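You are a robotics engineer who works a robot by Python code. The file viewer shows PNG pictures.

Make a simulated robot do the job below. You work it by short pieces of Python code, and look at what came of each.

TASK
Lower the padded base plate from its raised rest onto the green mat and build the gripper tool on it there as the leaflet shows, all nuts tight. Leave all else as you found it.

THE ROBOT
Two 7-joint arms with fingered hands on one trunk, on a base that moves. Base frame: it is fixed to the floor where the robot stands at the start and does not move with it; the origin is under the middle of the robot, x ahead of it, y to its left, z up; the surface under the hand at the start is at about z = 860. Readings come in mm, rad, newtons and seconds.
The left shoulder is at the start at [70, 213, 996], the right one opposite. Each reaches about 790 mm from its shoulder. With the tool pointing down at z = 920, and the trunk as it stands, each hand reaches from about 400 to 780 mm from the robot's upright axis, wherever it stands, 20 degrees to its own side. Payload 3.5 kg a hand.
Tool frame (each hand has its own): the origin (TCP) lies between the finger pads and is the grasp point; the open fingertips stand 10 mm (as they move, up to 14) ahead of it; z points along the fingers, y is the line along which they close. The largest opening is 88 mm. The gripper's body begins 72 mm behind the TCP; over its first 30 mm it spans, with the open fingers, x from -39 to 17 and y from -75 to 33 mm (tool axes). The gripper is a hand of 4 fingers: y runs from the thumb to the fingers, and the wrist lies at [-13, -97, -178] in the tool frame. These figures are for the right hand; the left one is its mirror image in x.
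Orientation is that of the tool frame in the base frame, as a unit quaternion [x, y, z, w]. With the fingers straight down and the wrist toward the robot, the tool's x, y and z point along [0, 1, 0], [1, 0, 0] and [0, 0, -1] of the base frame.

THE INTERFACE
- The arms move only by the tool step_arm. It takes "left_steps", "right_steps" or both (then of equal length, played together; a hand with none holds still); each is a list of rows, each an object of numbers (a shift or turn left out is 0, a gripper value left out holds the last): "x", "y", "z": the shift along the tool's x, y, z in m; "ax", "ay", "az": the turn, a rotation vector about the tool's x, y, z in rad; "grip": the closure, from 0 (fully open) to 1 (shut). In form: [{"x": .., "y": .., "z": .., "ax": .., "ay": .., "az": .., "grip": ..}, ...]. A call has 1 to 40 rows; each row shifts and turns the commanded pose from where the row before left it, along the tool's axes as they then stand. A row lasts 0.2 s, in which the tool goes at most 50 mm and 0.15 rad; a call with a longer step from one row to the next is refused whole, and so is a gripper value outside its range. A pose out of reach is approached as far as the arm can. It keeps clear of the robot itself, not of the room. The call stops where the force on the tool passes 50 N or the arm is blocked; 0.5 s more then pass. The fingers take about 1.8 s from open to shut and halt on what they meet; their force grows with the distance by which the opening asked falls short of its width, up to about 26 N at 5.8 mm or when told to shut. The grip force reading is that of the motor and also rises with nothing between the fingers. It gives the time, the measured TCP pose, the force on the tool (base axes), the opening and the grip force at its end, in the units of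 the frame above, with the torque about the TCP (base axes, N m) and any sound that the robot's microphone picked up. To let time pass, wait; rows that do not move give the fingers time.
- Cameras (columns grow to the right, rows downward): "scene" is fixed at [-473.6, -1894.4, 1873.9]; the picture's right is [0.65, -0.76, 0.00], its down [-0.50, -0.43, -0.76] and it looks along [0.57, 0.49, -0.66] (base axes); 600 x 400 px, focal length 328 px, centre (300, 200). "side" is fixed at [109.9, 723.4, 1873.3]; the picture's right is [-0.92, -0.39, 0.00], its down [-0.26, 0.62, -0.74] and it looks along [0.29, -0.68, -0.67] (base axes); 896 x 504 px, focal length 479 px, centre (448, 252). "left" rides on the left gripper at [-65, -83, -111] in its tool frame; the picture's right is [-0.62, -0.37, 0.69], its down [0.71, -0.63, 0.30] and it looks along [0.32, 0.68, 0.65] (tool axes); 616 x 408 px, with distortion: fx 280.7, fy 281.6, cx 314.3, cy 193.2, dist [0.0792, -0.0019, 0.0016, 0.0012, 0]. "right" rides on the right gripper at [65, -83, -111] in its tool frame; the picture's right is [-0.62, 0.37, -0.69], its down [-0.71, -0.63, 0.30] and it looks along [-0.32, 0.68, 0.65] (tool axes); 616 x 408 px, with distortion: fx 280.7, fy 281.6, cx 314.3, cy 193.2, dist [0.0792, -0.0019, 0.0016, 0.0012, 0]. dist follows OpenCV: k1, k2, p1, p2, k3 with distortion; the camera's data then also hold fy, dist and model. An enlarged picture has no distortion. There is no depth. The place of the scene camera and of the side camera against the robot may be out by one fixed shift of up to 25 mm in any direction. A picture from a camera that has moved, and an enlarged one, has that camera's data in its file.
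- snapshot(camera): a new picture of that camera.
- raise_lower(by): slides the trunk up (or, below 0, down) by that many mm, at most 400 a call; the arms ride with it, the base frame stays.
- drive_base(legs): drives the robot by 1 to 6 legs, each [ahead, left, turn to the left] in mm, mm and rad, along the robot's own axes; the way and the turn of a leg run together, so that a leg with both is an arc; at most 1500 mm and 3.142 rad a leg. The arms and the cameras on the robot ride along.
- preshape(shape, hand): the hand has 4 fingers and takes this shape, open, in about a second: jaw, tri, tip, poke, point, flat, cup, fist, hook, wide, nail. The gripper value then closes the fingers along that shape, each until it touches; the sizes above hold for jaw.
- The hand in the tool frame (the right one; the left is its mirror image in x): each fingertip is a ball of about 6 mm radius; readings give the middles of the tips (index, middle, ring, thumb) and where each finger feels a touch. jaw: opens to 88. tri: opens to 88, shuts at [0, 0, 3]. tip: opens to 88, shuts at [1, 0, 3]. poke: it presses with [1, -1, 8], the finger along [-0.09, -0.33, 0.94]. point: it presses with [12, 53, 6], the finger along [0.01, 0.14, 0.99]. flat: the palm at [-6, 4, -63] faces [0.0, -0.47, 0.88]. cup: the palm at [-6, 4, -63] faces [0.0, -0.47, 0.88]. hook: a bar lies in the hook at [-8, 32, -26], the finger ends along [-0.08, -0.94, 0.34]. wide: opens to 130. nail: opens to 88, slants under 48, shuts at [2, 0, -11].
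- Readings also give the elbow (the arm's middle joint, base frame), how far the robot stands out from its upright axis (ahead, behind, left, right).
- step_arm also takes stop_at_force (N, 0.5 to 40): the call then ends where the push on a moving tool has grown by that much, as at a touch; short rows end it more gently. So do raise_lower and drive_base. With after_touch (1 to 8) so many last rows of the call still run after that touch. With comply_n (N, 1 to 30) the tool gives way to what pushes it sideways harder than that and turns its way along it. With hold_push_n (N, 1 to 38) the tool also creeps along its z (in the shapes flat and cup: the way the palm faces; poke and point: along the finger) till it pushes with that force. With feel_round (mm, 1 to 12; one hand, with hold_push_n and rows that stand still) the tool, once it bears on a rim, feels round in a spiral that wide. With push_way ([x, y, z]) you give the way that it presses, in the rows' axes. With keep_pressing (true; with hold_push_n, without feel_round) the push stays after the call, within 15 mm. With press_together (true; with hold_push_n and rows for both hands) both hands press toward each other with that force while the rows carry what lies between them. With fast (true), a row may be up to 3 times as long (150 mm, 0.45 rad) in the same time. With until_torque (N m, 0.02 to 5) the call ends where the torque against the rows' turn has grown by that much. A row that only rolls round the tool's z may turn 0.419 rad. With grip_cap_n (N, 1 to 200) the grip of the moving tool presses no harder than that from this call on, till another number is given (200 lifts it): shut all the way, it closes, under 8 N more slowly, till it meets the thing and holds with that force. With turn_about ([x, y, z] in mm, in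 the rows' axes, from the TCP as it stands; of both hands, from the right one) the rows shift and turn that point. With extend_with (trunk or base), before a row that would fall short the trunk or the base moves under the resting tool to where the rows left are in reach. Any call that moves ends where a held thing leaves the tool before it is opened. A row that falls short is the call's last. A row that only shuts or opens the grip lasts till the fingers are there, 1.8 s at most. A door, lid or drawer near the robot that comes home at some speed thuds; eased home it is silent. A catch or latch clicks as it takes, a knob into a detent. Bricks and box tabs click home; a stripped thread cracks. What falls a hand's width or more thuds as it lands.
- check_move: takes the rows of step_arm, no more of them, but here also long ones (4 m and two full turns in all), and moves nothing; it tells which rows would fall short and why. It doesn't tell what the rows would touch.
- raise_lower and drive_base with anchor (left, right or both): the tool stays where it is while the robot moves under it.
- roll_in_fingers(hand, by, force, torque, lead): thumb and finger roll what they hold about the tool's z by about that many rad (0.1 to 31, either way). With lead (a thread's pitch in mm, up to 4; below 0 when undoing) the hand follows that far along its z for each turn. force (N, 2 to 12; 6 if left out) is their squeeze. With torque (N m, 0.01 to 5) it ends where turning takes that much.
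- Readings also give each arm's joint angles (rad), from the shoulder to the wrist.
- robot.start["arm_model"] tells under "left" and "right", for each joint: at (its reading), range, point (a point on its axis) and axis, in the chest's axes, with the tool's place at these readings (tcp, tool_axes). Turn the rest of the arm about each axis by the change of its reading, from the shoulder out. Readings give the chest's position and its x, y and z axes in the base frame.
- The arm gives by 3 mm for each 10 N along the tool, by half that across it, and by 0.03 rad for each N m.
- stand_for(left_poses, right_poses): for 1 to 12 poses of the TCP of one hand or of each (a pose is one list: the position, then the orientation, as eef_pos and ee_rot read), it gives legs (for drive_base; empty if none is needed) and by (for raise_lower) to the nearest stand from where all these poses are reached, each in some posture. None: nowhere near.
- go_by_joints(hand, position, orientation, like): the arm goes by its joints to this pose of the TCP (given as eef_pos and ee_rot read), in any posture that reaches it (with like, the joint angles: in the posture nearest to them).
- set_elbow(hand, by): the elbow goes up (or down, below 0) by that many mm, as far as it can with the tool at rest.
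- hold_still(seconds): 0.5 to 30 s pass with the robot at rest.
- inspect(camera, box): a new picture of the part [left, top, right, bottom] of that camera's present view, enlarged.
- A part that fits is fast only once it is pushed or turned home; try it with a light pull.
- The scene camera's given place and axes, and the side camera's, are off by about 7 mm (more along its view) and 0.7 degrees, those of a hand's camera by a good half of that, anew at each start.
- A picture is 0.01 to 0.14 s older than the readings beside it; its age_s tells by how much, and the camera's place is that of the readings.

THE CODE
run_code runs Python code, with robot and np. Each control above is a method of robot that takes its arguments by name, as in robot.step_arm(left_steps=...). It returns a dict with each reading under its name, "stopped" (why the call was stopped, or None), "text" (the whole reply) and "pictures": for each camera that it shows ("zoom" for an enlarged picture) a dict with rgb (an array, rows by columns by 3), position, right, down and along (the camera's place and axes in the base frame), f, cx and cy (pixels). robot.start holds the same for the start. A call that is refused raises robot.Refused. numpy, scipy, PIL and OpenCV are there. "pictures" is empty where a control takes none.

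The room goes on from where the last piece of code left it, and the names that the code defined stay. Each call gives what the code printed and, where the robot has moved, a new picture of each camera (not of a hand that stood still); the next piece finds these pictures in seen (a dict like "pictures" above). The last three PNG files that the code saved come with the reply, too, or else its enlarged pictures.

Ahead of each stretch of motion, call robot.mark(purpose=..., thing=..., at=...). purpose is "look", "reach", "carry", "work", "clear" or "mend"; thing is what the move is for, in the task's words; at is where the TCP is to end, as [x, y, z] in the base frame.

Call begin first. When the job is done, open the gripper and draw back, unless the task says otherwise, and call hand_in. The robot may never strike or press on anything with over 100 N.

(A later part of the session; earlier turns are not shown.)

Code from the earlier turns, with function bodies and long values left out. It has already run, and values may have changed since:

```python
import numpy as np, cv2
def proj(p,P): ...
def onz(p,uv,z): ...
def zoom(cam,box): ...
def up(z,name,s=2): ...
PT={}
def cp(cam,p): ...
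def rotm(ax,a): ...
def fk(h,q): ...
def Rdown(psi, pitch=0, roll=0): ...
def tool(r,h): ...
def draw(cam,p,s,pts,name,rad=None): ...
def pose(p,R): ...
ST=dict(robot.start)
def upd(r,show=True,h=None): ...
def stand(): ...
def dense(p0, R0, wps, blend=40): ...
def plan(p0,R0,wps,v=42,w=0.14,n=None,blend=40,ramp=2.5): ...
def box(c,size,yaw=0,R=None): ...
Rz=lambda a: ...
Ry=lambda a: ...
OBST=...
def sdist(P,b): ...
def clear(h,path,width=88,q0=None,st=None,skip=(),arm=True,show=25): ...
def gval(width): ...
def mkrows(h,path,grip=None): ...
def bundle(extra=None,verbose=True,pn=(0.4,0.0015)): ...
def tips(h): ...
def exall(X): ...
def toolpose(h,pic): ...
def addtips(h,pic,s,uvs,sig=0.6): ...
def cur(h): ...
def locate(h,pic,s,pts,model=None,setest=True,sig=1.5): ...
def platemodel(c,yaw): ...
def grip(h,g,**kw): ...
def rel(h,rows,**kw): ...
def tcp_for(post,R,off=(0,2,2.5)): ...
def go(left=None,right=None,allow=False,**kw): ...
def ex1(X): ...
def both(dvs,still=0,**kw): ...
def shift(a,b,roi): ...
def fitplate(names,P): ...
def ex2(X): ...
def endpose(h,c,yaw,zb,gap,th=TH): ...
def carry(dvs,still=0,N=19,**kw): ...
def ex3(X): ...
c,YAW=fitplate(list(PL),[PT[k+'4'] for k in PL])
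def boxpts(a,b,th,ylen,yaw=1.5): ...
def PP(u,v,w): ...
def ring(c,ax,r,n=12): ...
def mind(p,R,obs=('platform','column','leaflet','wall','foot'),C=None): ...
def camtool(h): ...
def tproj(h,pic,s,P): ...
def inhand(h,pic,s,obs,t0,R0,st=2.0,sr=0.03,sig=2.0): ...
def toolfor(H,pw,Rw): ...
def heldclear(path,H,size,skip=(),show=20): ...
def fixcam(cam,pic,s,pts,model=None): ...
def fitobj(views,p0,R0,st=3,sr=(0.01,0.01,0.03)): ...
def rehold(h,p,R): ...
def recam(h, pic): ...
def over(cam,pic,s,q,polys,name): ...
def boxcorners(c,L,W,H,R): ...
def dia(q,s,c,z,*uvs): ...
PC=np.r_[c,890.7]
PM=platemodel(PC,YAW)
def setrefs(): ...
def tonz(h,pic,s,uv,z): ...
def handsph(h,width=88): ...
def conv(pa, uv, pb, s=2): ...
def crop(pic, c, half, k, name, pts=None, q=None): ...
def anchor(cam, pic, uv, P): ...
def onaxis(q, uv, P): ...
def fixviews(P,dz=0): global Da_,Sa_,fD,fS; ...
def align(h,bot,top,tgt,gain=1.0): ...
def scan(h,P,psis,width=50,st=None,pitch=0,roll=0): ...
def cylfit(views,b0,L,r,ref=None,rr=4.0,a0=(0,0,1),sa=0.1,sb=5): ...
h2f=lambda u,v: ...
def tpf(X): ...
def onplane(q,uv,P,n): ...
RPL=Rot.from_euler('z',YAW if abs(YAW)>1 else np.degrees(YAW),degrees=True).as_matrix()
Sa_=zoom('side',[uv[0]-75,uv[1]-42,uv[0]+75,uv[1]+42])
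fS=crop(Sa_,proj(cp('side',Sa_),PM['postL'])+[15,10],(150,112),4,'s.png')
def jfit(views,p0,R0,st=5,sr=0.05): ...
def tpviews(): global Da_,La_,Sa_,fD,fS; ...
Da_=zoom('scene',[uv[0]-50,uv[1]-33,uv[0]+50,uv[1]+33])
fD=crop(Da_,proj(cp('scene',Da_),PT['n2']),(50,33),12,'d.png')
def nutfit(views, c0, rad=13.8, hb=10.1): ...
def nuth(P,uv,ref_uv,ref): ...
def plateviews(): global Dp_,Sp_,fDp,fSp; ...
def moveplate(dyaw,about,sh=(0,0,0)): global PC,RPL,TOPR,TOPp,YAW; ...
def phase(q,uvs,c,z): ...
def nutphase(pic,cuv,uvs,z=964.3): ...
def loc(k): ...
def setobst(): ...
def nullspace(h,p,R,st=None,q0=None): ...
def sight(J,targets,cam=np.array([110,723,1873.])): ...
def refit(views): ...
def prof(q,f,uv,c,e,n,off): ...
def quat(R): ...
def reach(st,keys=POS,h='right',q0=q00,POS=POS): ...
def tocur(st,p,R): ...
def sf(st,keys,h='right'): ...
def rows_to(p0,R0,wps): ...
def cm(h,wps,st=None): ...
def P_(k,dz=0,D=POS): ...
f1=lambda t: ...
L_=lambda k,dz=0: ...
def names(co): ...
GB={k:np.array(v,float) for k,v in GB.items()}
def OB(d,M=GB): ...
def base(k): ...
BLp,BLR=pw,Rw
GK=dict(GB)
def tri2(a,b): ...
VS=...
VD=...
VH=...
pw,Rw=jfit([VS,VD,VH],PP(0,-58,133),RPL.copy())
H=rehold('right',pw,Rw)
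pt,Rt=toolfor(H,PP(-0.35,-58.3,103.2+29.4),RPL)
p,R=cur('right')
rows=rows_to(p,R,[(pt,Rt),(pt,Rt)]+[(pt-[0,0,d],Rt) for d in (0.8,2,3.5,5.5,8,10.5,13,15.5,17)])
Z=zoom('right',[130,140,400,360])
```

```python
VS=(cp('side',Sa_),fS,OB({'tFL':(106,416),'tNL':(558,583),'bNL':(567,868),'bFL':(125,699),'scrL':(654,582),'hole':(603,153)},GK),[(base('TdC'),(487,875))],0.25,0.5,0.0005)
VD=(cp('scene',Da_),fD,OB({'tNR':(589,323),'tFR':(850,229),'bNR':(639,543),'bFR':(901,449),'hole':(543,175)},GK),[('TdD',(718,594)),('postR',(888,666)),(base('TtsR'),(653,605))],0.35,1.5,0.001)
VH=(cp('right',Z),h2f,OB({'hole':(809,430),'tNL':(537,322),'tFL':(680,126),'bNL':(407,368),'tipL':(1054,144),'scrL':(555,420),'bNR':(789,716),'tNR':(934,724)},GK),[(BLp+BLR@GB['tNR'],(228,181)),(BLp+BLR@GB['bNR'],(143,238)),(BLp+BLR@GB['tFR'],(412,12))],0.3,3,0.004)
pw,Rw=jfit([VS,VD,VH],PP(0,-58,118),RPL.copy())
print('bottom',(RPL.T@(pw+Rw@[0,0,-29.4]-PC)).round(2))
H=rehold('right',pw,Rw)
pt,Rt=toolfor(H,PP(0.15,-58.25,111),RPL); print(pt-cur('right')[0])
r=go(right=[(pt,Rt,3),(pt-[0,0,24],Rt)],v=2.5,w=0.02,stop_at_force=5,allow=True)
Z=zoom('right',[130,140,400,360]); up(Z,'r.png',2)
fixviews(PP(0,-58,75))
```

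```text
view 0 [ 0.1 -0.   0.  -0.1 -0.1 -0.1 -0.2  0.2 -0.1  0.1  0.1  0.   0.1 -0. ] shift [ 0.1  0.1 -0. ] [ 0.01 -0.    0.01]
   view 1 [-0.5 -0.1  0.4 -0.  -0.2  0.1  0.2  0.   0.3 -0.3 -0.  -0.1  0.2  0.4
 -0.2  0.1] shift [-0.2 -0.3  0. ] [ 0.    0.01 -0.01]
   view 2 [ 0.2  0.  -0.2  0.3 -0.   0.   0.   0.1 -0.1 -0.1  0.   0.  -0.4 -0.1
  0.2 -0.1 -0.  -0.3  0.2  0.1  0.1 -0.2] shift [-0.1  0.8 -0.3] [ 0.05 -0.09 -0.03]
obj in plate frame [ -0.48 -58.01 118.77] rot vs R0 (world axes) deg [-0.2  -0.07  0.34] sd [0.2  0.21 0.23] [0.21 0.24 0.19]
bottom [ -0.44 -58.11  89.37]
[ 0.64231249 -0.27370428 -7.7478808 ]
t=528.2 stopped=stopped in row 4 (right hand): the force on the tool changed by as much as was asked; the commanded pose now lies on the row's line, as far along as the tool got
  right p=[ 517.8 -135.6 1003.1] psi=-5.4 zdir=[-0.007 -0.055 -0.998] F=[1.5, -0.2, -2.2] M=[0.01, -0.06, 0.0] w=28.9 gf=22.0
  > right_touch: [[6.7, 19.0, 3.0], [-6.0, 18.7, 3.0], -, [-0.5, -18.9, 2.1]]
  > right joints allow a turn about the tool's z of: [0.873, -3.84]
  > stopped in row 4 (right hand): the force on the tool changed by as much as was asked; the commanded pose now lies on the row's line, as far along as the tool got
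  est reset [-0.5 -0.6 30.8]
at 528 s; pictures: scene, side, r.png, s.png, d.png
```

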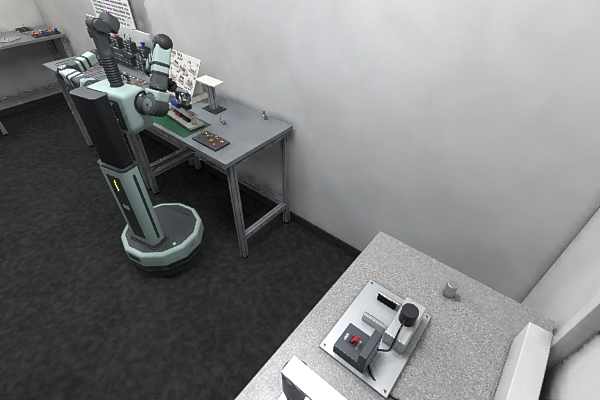

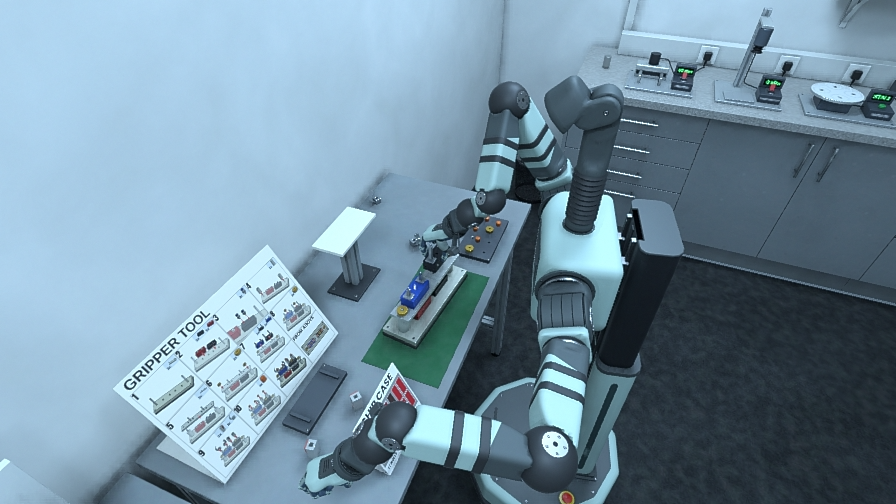

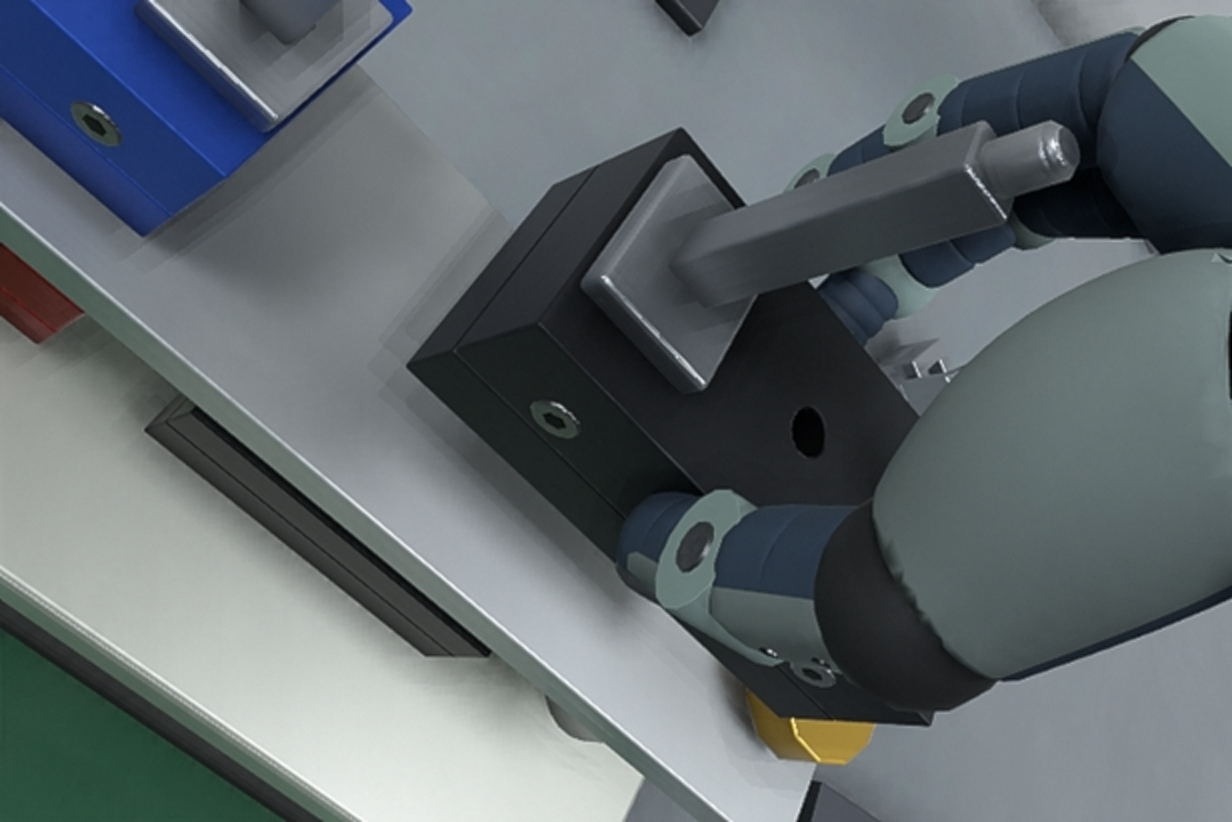

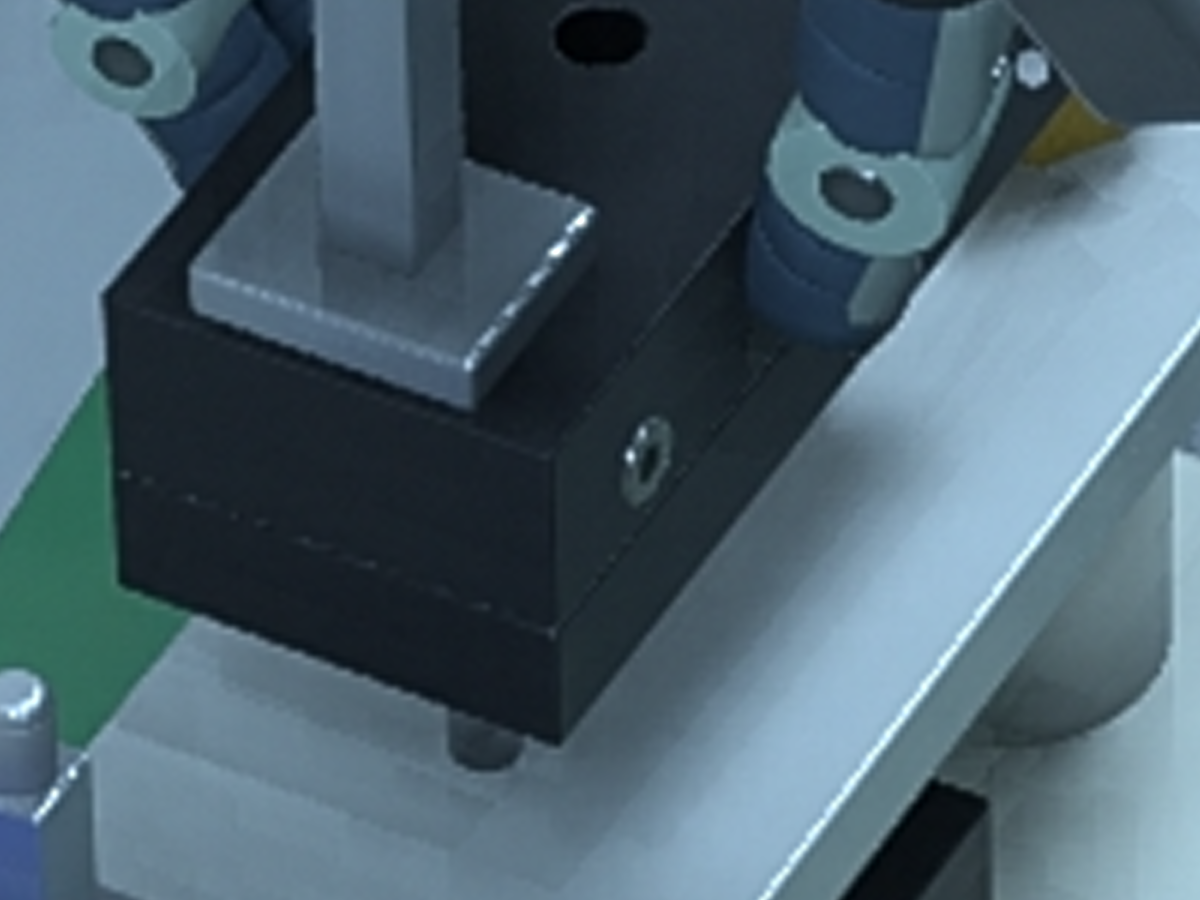

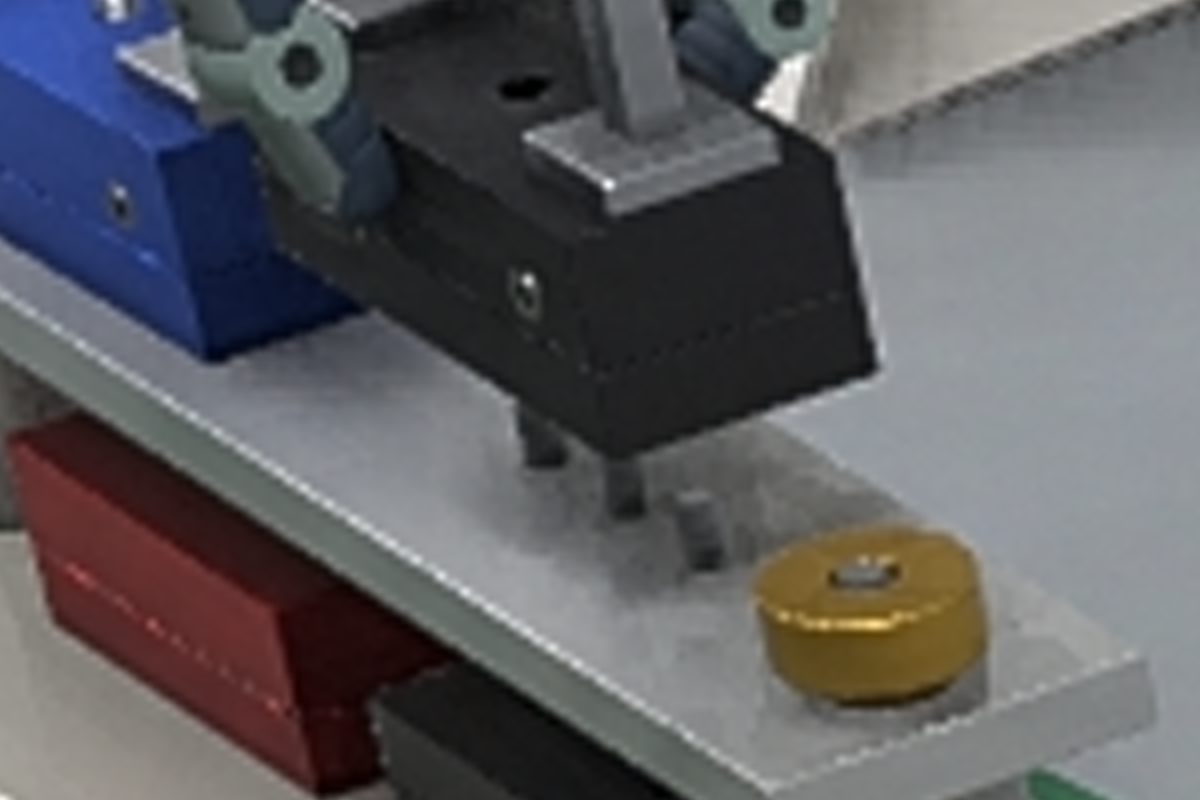

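```python
p,R=cur('right'); p1=p+RPL@[0.8,0,0.2]
rows=rows_to(p,R,[(p1,R),(p1,R)]+[(p1-[0,0,d],R) for d in (0.8,2,3.5,5.5,8,10.5,13,15.5,17.5,19,20.5,22,24,26,28,29.5,31)])
r=rel('right',rows,stop_at_force=5)
Z=zoom('right',[130,140,400,360]); up(Z,'r.png',2)
fixviews(PP(0,-58,75))
```

```text
t=532.7 stopped=stopped in row 19 (right hand): the force on the tool changed by as much as was asked; the commanded pose now lies on the row's line, as far along as the tool got
  right p=[ 519.2 -135.2  975.6] psi=-5.3 zdir=[-0.005 -0.054 -0.999] F=[1.5, 0.7, -1.1] M=[-0.02, -0.02, 0.02] w=29.3 gf=23.2
  > right_touch: [[6.9, 19.3, 3.0], [-8.6, 19.7, 3.3], -, [-0.7, -19.5, 2.0]]
  > right joints allow a turn about the tool's z of: [0.873, -3.84]
  > stopped in row 19 (right hand): the force on the tool changed by as much as was asked; the commanded pose now lies on the row's line, as far along as the tool got
at 533 s; pictures: scene, right, side, r.png, s.png, d.png
```

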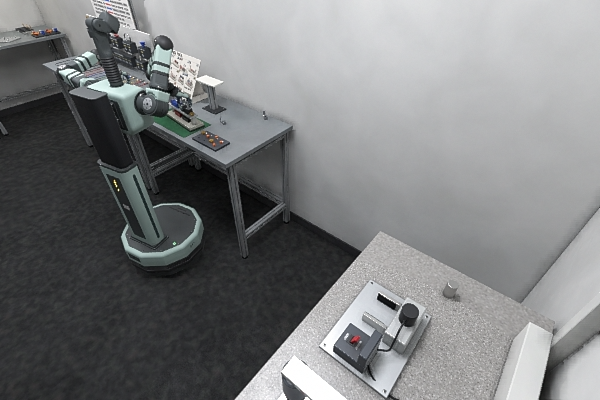

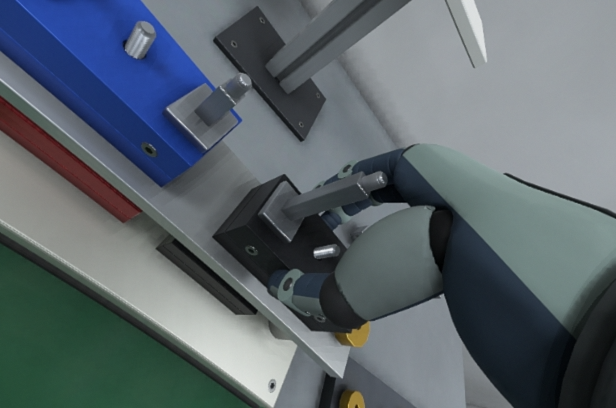

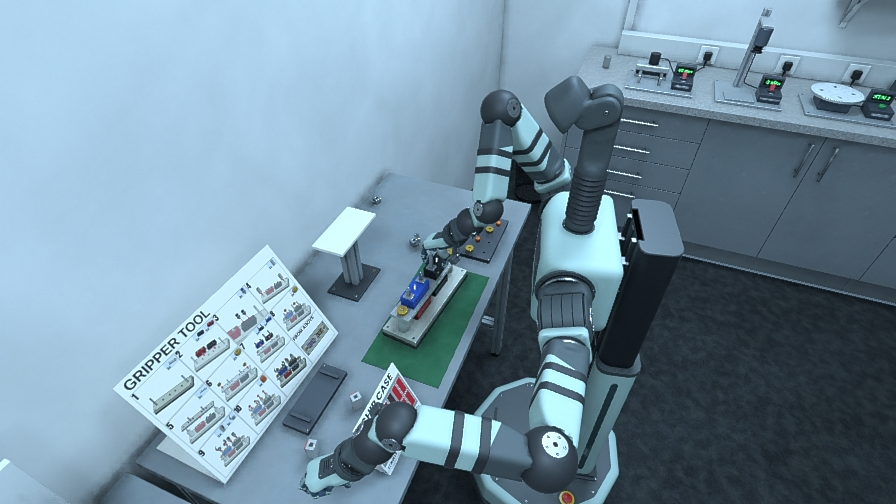

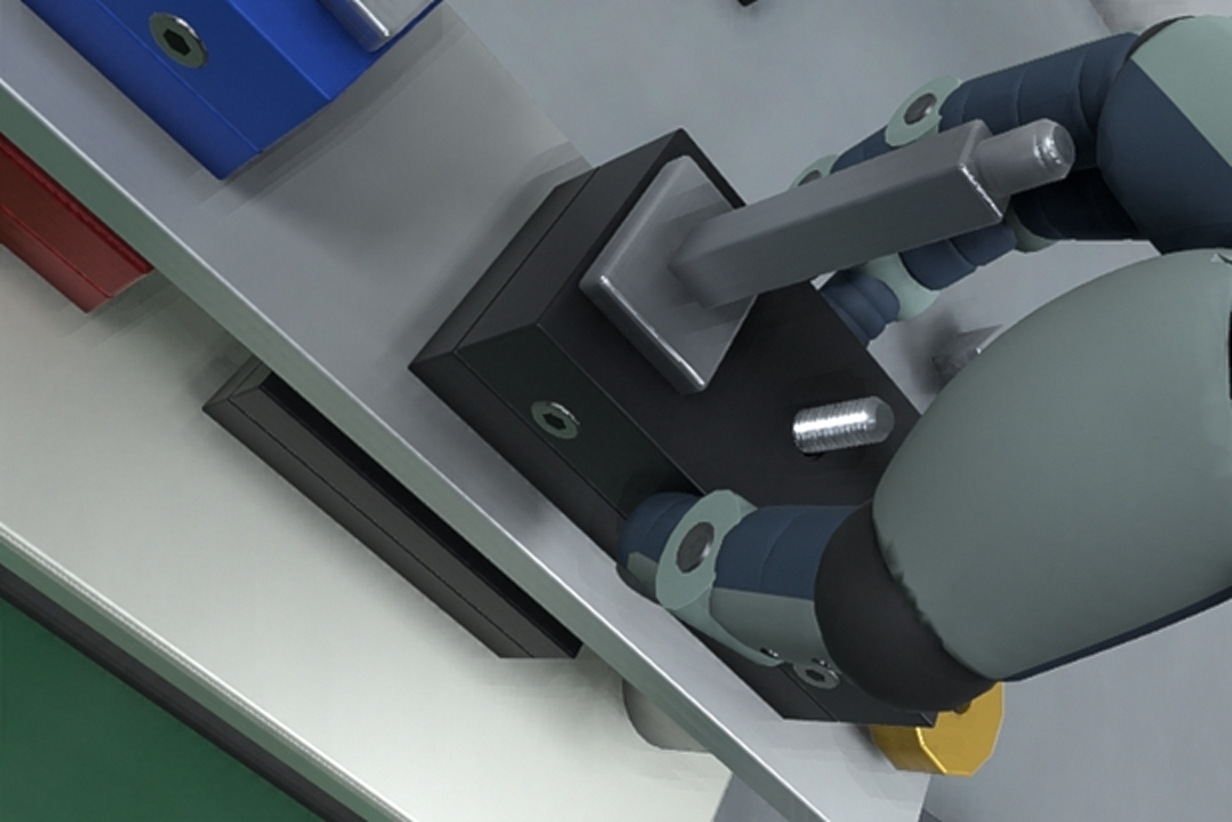

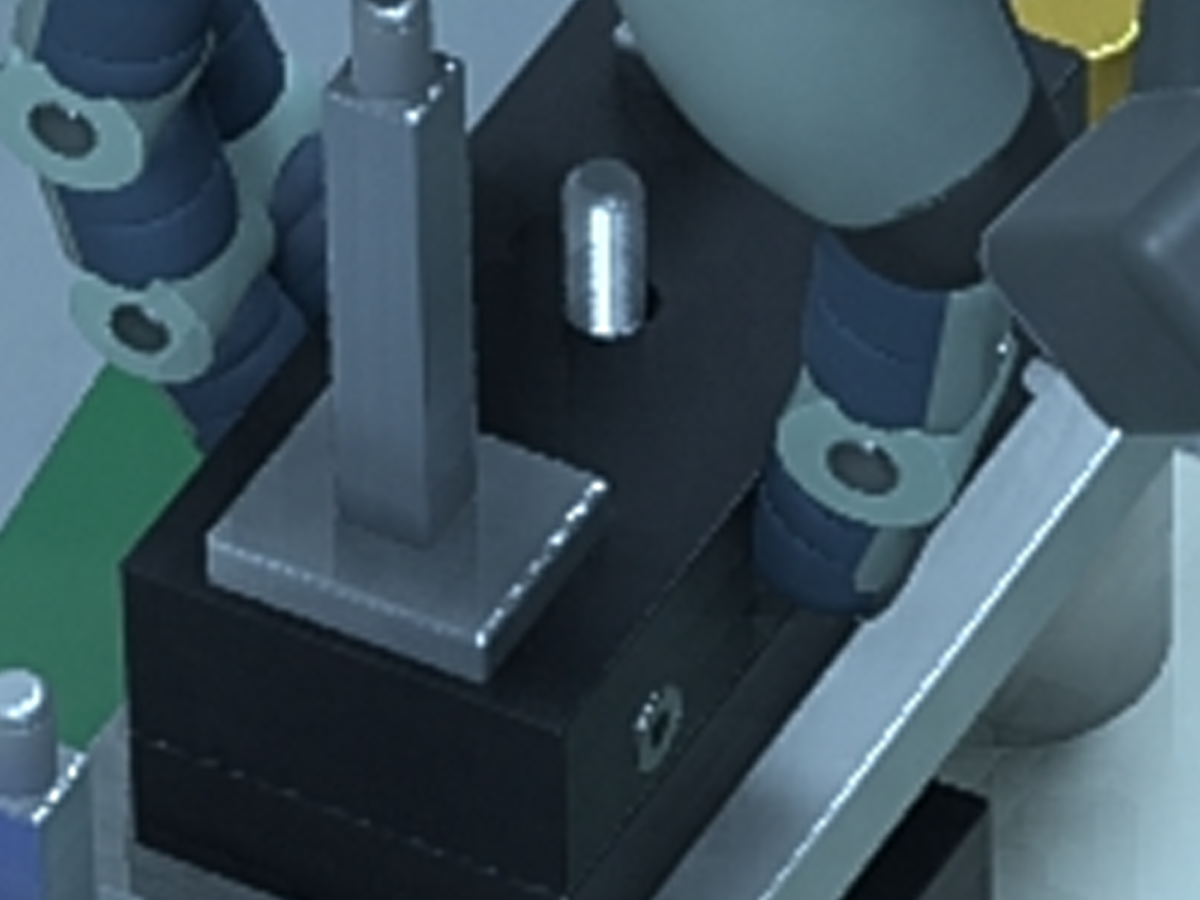

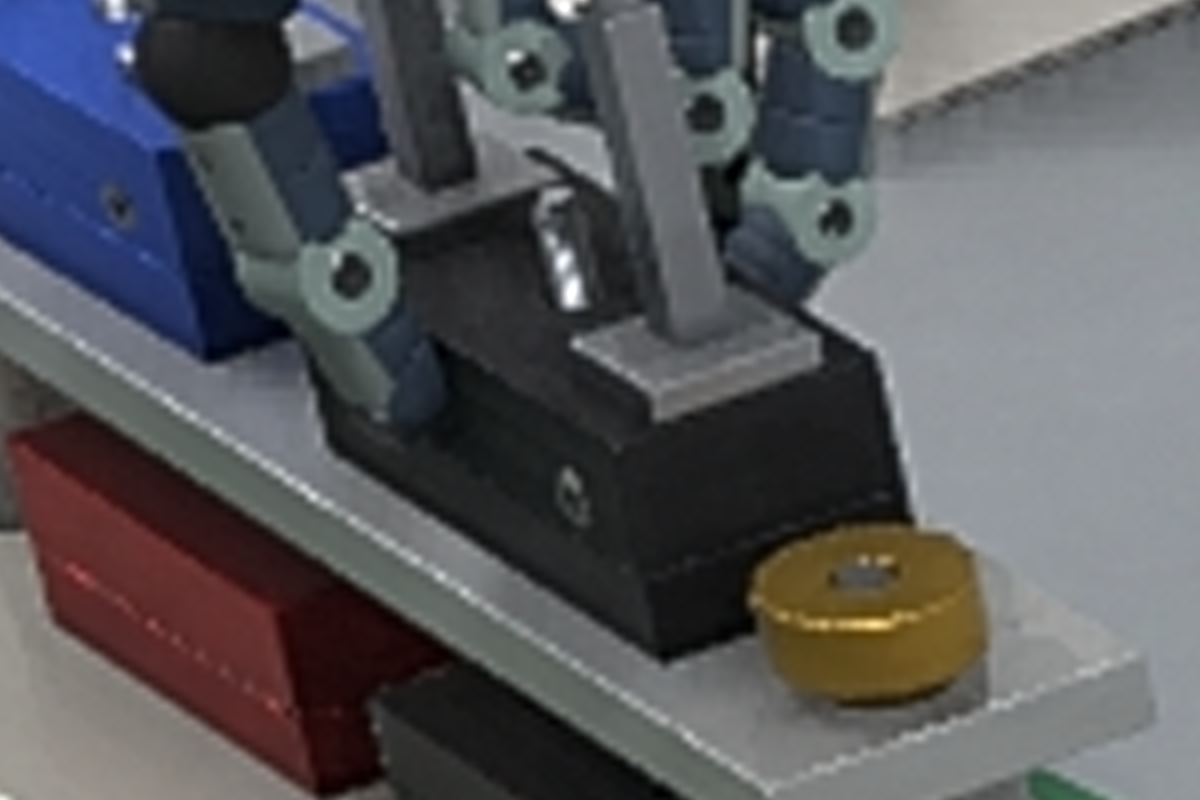

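```python
VS=(cp('side',Sa_),fS,OB({'tFL':(121,565),'tNL':(567,734),'bFL':(135,842),'scrL':(658,728)},GK),[('TtsR',(604,180)),('BtipR',(18,688))],0.25,0.8,0.0005)
VD=(cp('scene',Da_),fD,OB({'tNR':(617,450),'tFR':(877,352),'bNR':(663,664),'bNL':(328,446)},GK),[('postR',(864,572)),('TtsR',(554,196))],0.35,1.5,0.001)
VH=(cp('right',Z),h2f,OB({'tNL':(537,322),'tFL':(681,127),'bNL':(408,367),'tipL':(1057,148),'scrL':(555,420),'bNR':(784,717),'tNR':(931,726)},GK),[(BLp+BLR@GB['tNR'],(331,99)),(BLp+BLR@GB['bNR'],(220,181)),('TtsR',(883,419))],0.3,3,0.004)
pw,Rw=jfit([VS,VD,VH],PP(0,-58,89.5),RPL.copy()); KLp,KLR=pw,Rw
PM['KtipL']=pw+Rw@GK['tipL']; PM['KtipR']=pw+Rw@GK['tipR']
q=locate('right',Z,2,{'KtipL':(1057,148),'TtsR':(883,419),'a':(537,322),'b':(408,367),'c':(931,726)},model={**PM,'a':pw+Rw@GK['tNL'],'b':pw+Rw@GK['bNL'],'c':pw+Rw@GK['tNR']})
OBST['blackG']=box(PP(0,-58.25,75),(37.7,83.4,30),YAW); OBST['KtipL']=box(PP(0,-27.1,118),(7.5,7.5,56),YAW); OBST['KtipR']=box(PP(0,-89.3,118),(7.5,7.5,56),YAW)
Pm=np.array([478,-400,885.]); uv=proj(cp('side',seen['side']),Pm); St=zoom('side',[uv[0]-75,uv[1]-42,uv[0]+75,uv[1]+42]); fSt=crop(St,proj(cp('side',St),Pm),(150,135),4,'s.png')
```

```text
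view 0 [ 0.  -0.1 -0.2 -0.2 -0.  -0.   0.   0.2  0.3 -0.  -0.2  0.2] shift [ 0.2  0.4 -0.2] [ 0.01 -0.    0.  ]
   view 1 [-0.4 -0.3  0.3  0.2  0.2 -0.  -0.1  0.2  0.1 -0.1 -0.1  0.1] shift [ 0.  -0.1 -0. ] [-0.01  0.    0.  ]
   view 2 [-0.1  0.3  0.1 -0.1 -0.2 -0.   0.  -0.  -0.1  0.  -0.1 -0.   0.2  0.
  0.2  0.   0.2 -0.1 -0.1 -0.1] shift [0.7 0.5 0.1] [ 0.08 -0.05 -0.05]
obj in plate frame [ -0.19 -58.34  89.35] rot vs R0 (world axes) deg [ 0.17 -0.16  0.08] sd [0.19 0.21 0.25] [0.19 0.26 0.19]
right shift [0.4 0.7 0.2] [ 0.01 -0.01  0.06] res 1.3 tool [ 517.9 -134.   975.8] reading [519.2, -135.2, 975.6]
at 533 s; pictures: s.png
```

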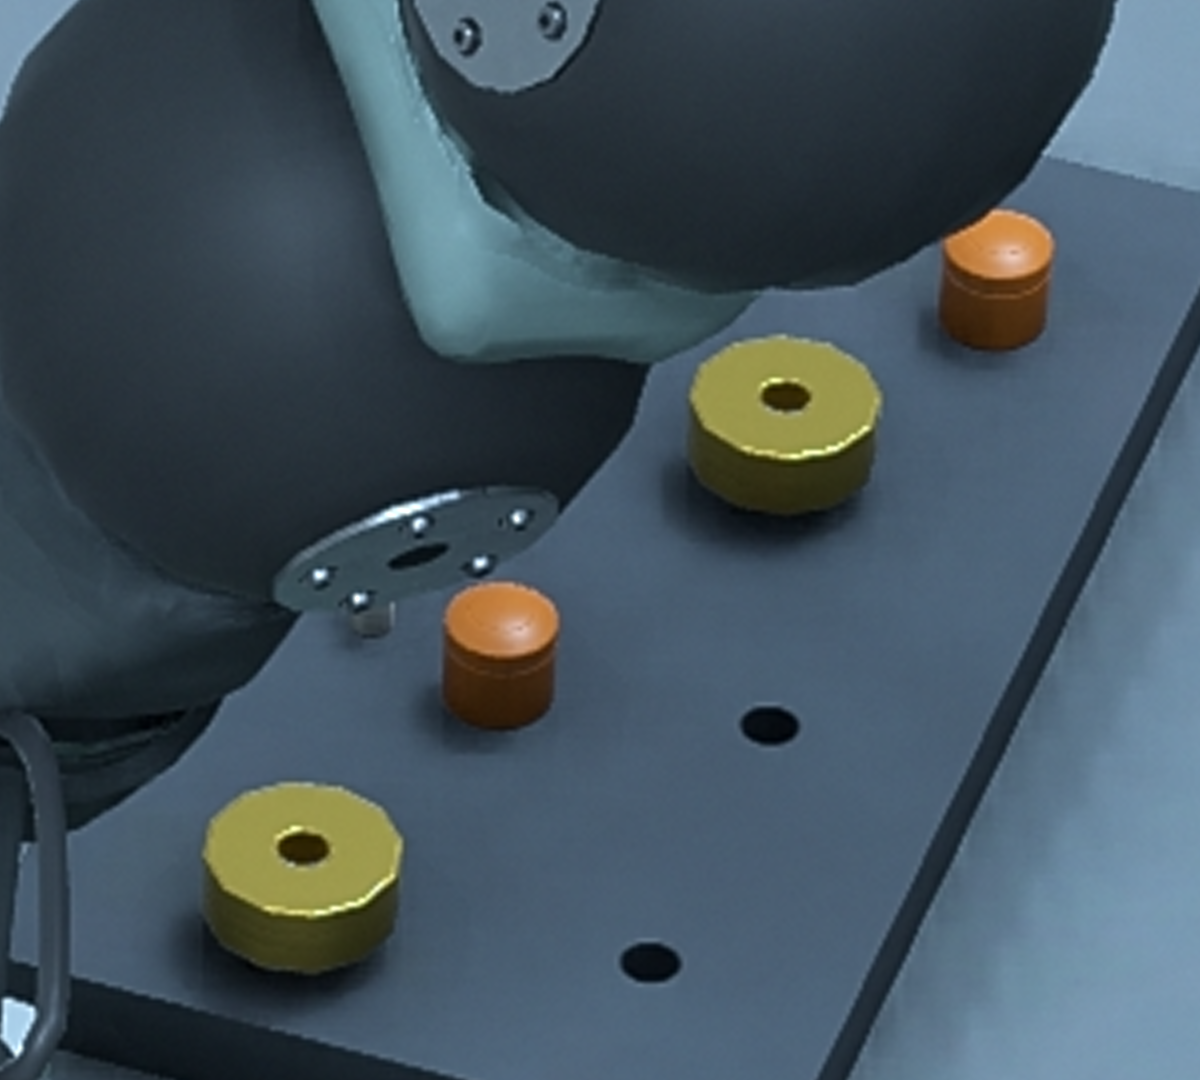

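```python
q=anchor('side',St,fSt(303,847),PT['n3'])
V=[onz(q,np.array(fSt(*uv)),888.5)-PT['n3'] for uv in [(204,853),(219,887),(258,910),(308,916),(358,907),(392,882),(403,849),(388,815),(352,790),(300,782),(250,790),(215,817)]]
a=np.array([np.arctan2(v[1],v[0]) for v in V]); print((np.degrees(a)%30).round(1),[round(np.linalg.norm(v),1) for v in V], np.degrees(np.angle(np.exp(12j*a).mean()))/12%30)
print('pin',onz(q,np.array(fSt(372,628)),875),'holes',onz(q,np.array(fSt(770,725)),875),onz(q,np.array(fSt(650,962)),875))
print(onaxis(q,fSt(305,972),onz(q,np.array(fSt(308,916)),888.5)))
OBST.pop('trayparts',None)
for k in('c1','c2','c3','c4'): OBST[k]=box(PT[k]-[0,0,6.5],(14.5,14.5,13))
for k in('n3','n4'): OBST[k]=box(PT[k]-[0,0,6.5],(25,25,13))
```

```text
[28.1 27.8 26.1 24.1 23.4 22.3 21.5 22.2 22.  23.1 23.5 25.5] [np.float64(12.9), np.float64(13.4), np.float64(13.5), np.float64(13.2), np.float64(13.3), np.float64(13.1), np.float64(12.9), np.float64(12.8), np.float64(13.0), np.float64(12.7), np.float64(12.9), np.float64(12.6)] 24.07698019992391
pin [ 503.83468518 -382.03848138  875.        ] holes [ 448.30643678 -384.35696912  875.        ] [ 446.99543975 -334.44798878  875.        ]
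[ 485.99 -311.33  878.74]
at 533 s; pictures: none, as the robot has not moved
```

```python
p,R=cur('right'); Rn=Rdown(99); pn=PT['n3']+[0,0,-2.0]
W=[(p+[0,0,88],R,18),(np.array([560,-265,1040.]),Rdown(65),70),(pn+[10,5,95],Rn,40),(pn+[0,0,42],Rn)]
path=plan(p,R,W); print(len(path)); clear('right',path,54); print(f1(cm('right',W+[(pn,Rn)])))
robot.mark(purpose='clear',thing='black gripper block',at=(p+[0,0,88]).round(1).tolist())
r=grip('right',gval(50))
```

```text
18
right ikerr 0.1 {'studR': (23, 'tip', 0), 'blackG': (10, 'tip', 0), 'KtipL': (13, 'palm', 0), 'KtipR': (7, 'curl', 0)}
every row is in reach
t=534.2 stopped=None
  right p=[ 519.  -135.5  975.5] psi=-5.4 zdir=[-0.007 -0.055 -0.998] F=[0.5, -0.1, -0.3] M=[0.01, -0.01, 0.02] w=49.9 gf=0.0
  > left_mean force: [0.18, -0.16, -0.06]
  > right_mean force: [0.66, 0.15, 0.35]
  > right joints allow a turn about the tool's z of: [0.873, -3.84]
  tips [[7.3, 31.1, 3.1], [-8.7, 30.9, 3.7], [-20.1, -6.2, -47.5], [-0.7, -31.6, 1.5]]
at 534 s; pictures: scene, right, side
```

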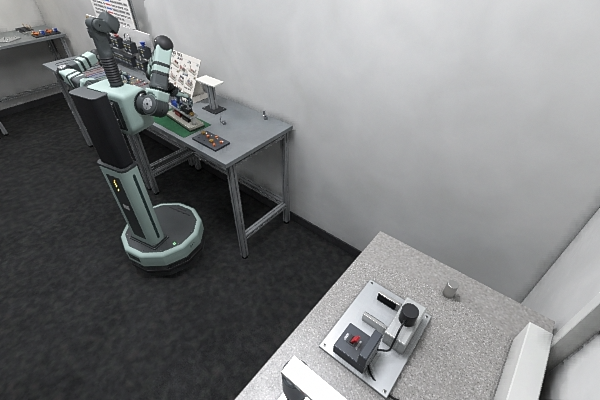

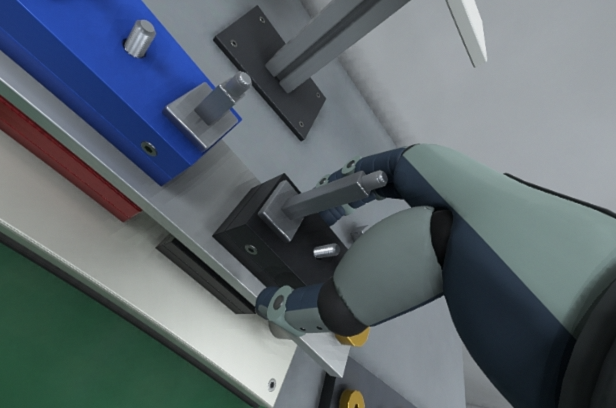

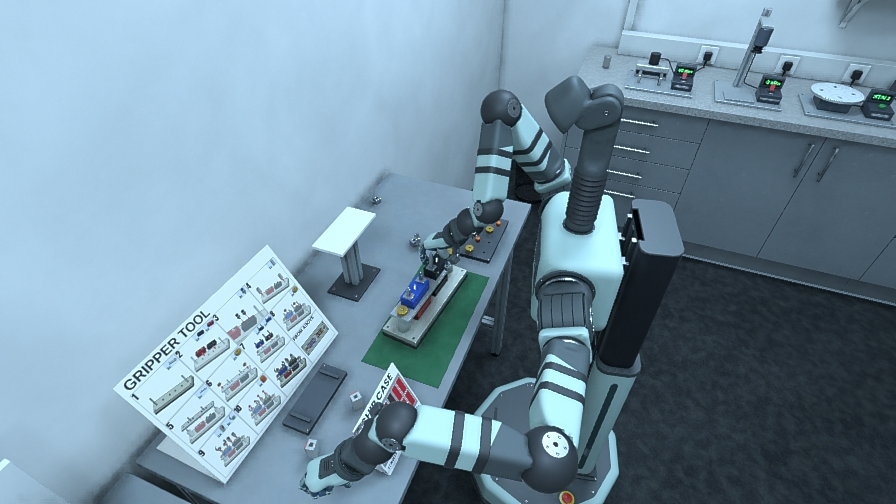

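```python
W[0]=(p+[0,0,98],R,20)
robot.mark(purpose='reach',thing='small nut',at=pn.round(1).tolist())
r=go(right=W)
r=upd(robot.preshape(shape='tip',hand='right'),True,'right'); print(ST['right_fingertips'])
Z=zoom('right',[150,190,370,400]); up(Z,'r.png',2)
```

```text
t=538.3 stopped=None
  right p=[ 488.9 -324.3  925.3] psi=98.6 zdir=[-0.001  0.01  -1.   ] F=[-0.2, -0.5, 0.3] M=[0.0, 0.04, -0.01] w=49.8 gf=0.1
  > right joints allow a turn about the tool's z of: [0.524, -1.047]
t=539.2 stopped=None
  right p=[ 488.9 -323.4  925.8] psi=98.5 zdir=[-0.001  0.01  -1.   ] F=[-0.6, -1.0, -0.7] M=[0.01, 0.0, -0.01] w=79.2 gf=0.0
[[-0.1, 45.3, 3.1], [-6.6, -2.3, -38.0], [-20.1, -6.2, -47.5], [1.2, -49.3, 0.2]]
at 540 s; pictures: scene, right, side, r.png
```

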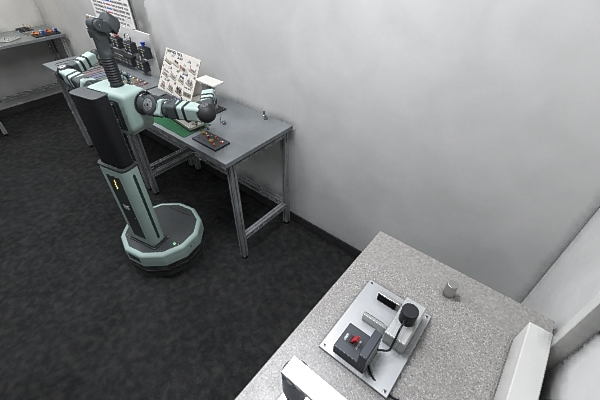

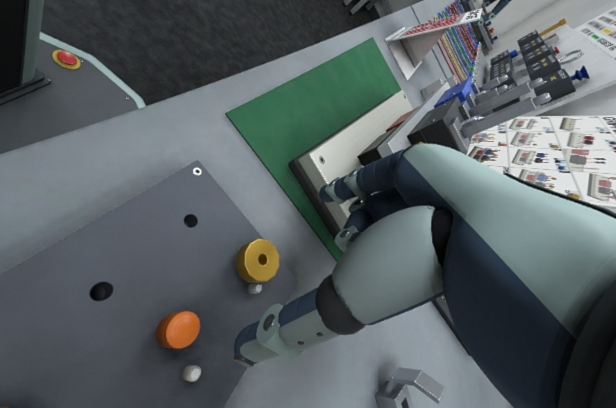

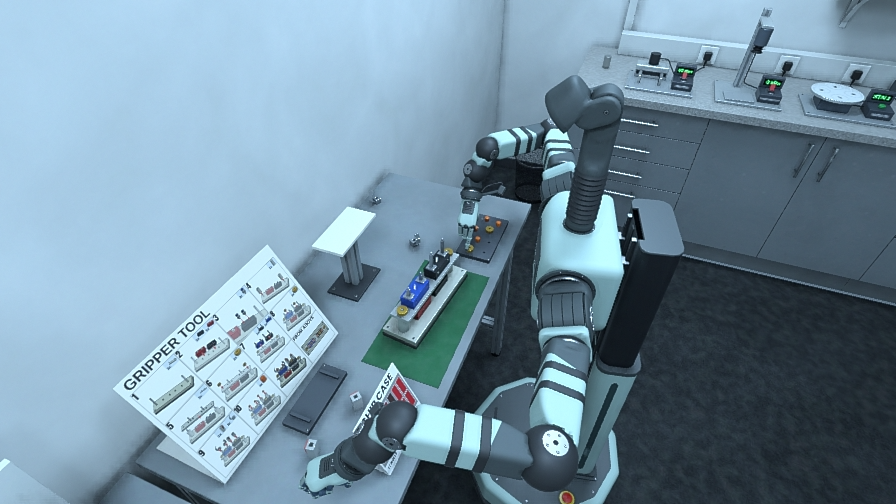

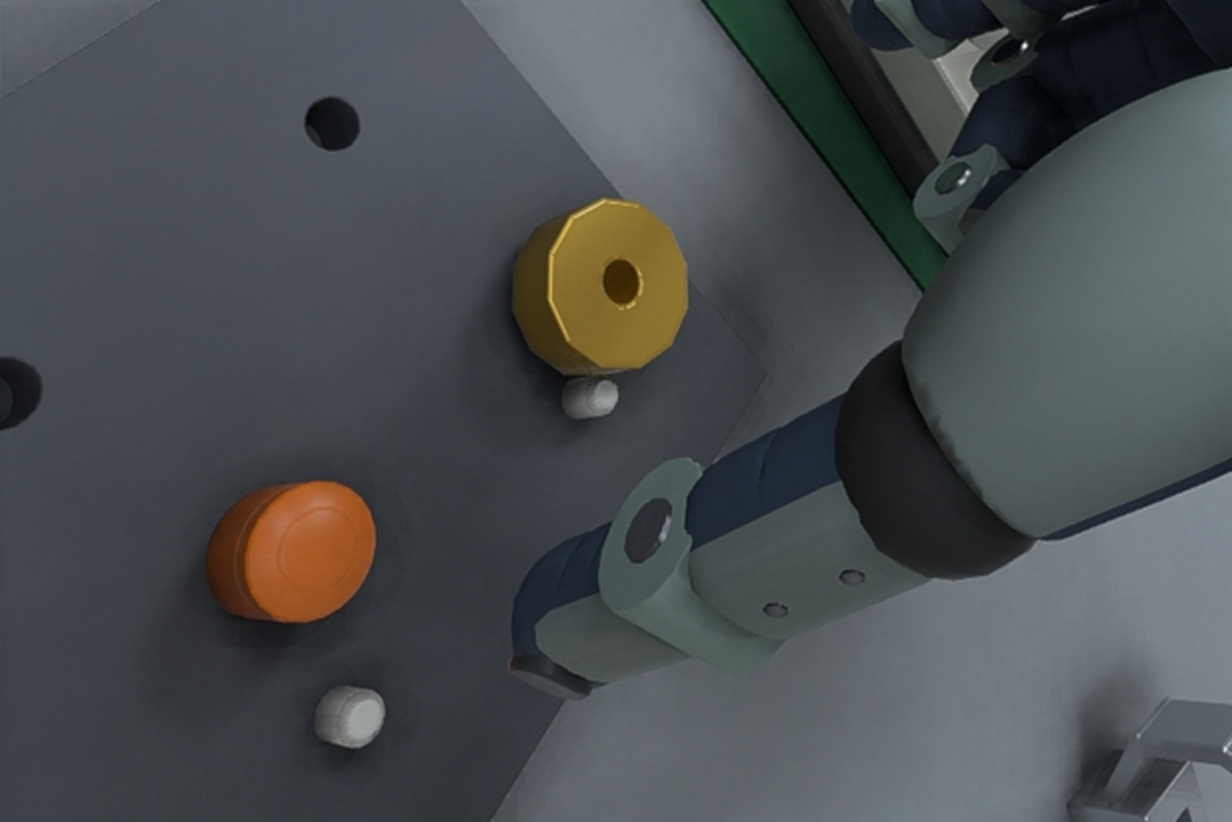

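```python
q=locate('right',Z,2,{'n3':(621,282),'c1':(317,549)})
print('phase',phase(q,[(605,199),(571,216),(551,253),(550,300),(569,343),(603,368),(640,366),(672,345),(688,305),(686,264),(667,226),(638,204)],PT['n3'],888.5))
for t_,b_ in (((602,398),(580,399)),((361,717),(337,717))):
    B=onz(q,np.array(b_)/2,875); print(B.round(1),onaxis(q,np.array(t_)/2,B))
print('c1 top',onz(q,np.array((317,549))/2,888.2), 'holes',onz(q,np.array((332,124))/2,875))
print(ST['right_joint angles'])
for ps in (99,69): print(ps,f1(cm('right',[(pn+[0,0,15],Rdown(ps)),(pn,Rdown(ps)),(pn+[0,0,30],Rdown(ps)),(pn+[25,30,100],Rdown(ps))])))
```

```text
right shift [ 0.3 -1.3 -0.3] [ 0.01 -0.   -0.08] res 1.1 tool [ 489.1 -323.8  927.8] reading [488.9, -323.4, 925.8]
[28.3 28.3 27.6 27.7 28.4 28.9 29.2  0.5  2.4  1.5  2.4  0.9] [13.2 13.3 13.1 12.9 12.9 12.8 12.5 12.8 12.8 12.9 13.  13. ]
phase 29.655096777429925
[ 503.2 -333.6  875. ] [ 503.52 -333.78  880.97]
[ 504.4 -384.3  875. ] [ 504.21 -383.9   881.41]
c1 top [ 483.66701222 -376.94597468  888.2       ] holes [ 446.45501624 -335.68757924  875.        ]
[2.608, 1.524, 0.599, 2.309, 1.044, -0.475, -2.136]
99 every row is in reach
69 every row is in reach
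at 543 s; pictures: scene, side
```

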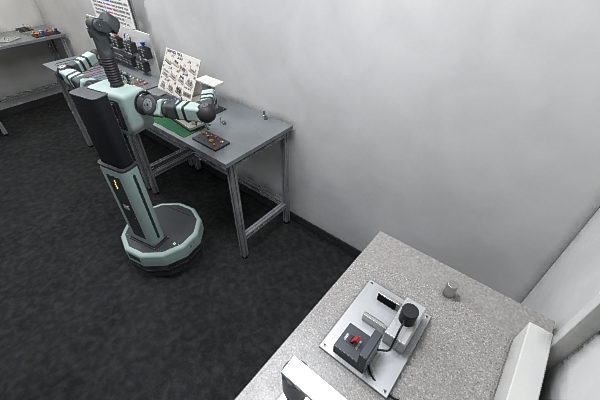

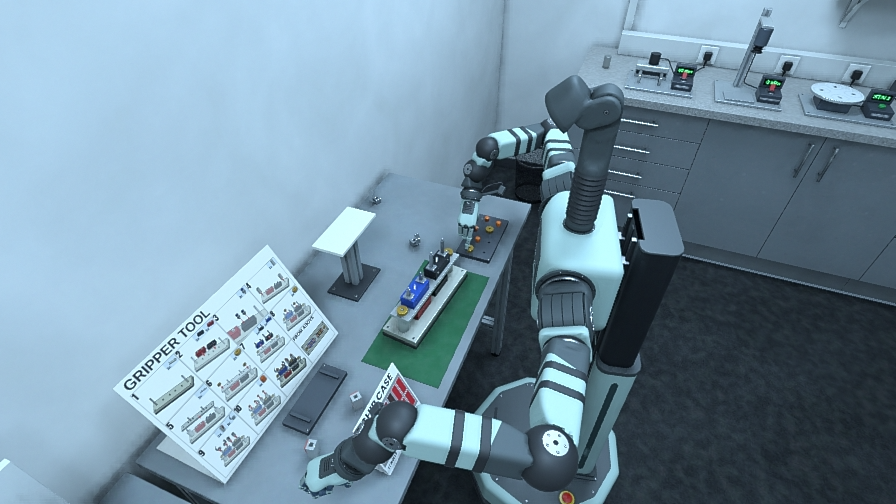

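```python
Rn=Rdown(74.7); pn=PT['n3']+[0,0,-2.0]-Rn@np.array([0.5,-0.5,0])
r=go(right=[(pn+[0,0,20],Rn,10),(pn,Rn)],gr=lambda u:gval(37),v=7,w=0.08,stop_at_force=3,allow=True); print(ST['right_fingertips'])
Z=zoom('right',[220,185,380,292]); up(Z,'r.png',2)
```

```text
t=547.5 stopped=None
  right p=[ 492.4 -323.4  885. ] psi=74.8 zdir=[-0.004 -0.001 -1.   ] F=[-0.6, 0.1, -0.5] M=[0.0, 0.0, -0.01] w=36.0 gf=0.2
  > right joints allow a turn about the tool's z of: [0.175, -1.92]
[[0.2, 24.0, 2.9], [-7.0, -3.4, -40.4], [-21.4, -5.9, -46.4], [0.0, -25.5, 1.8]]
at 547 s; pictures: scene, right, side, r.png
```

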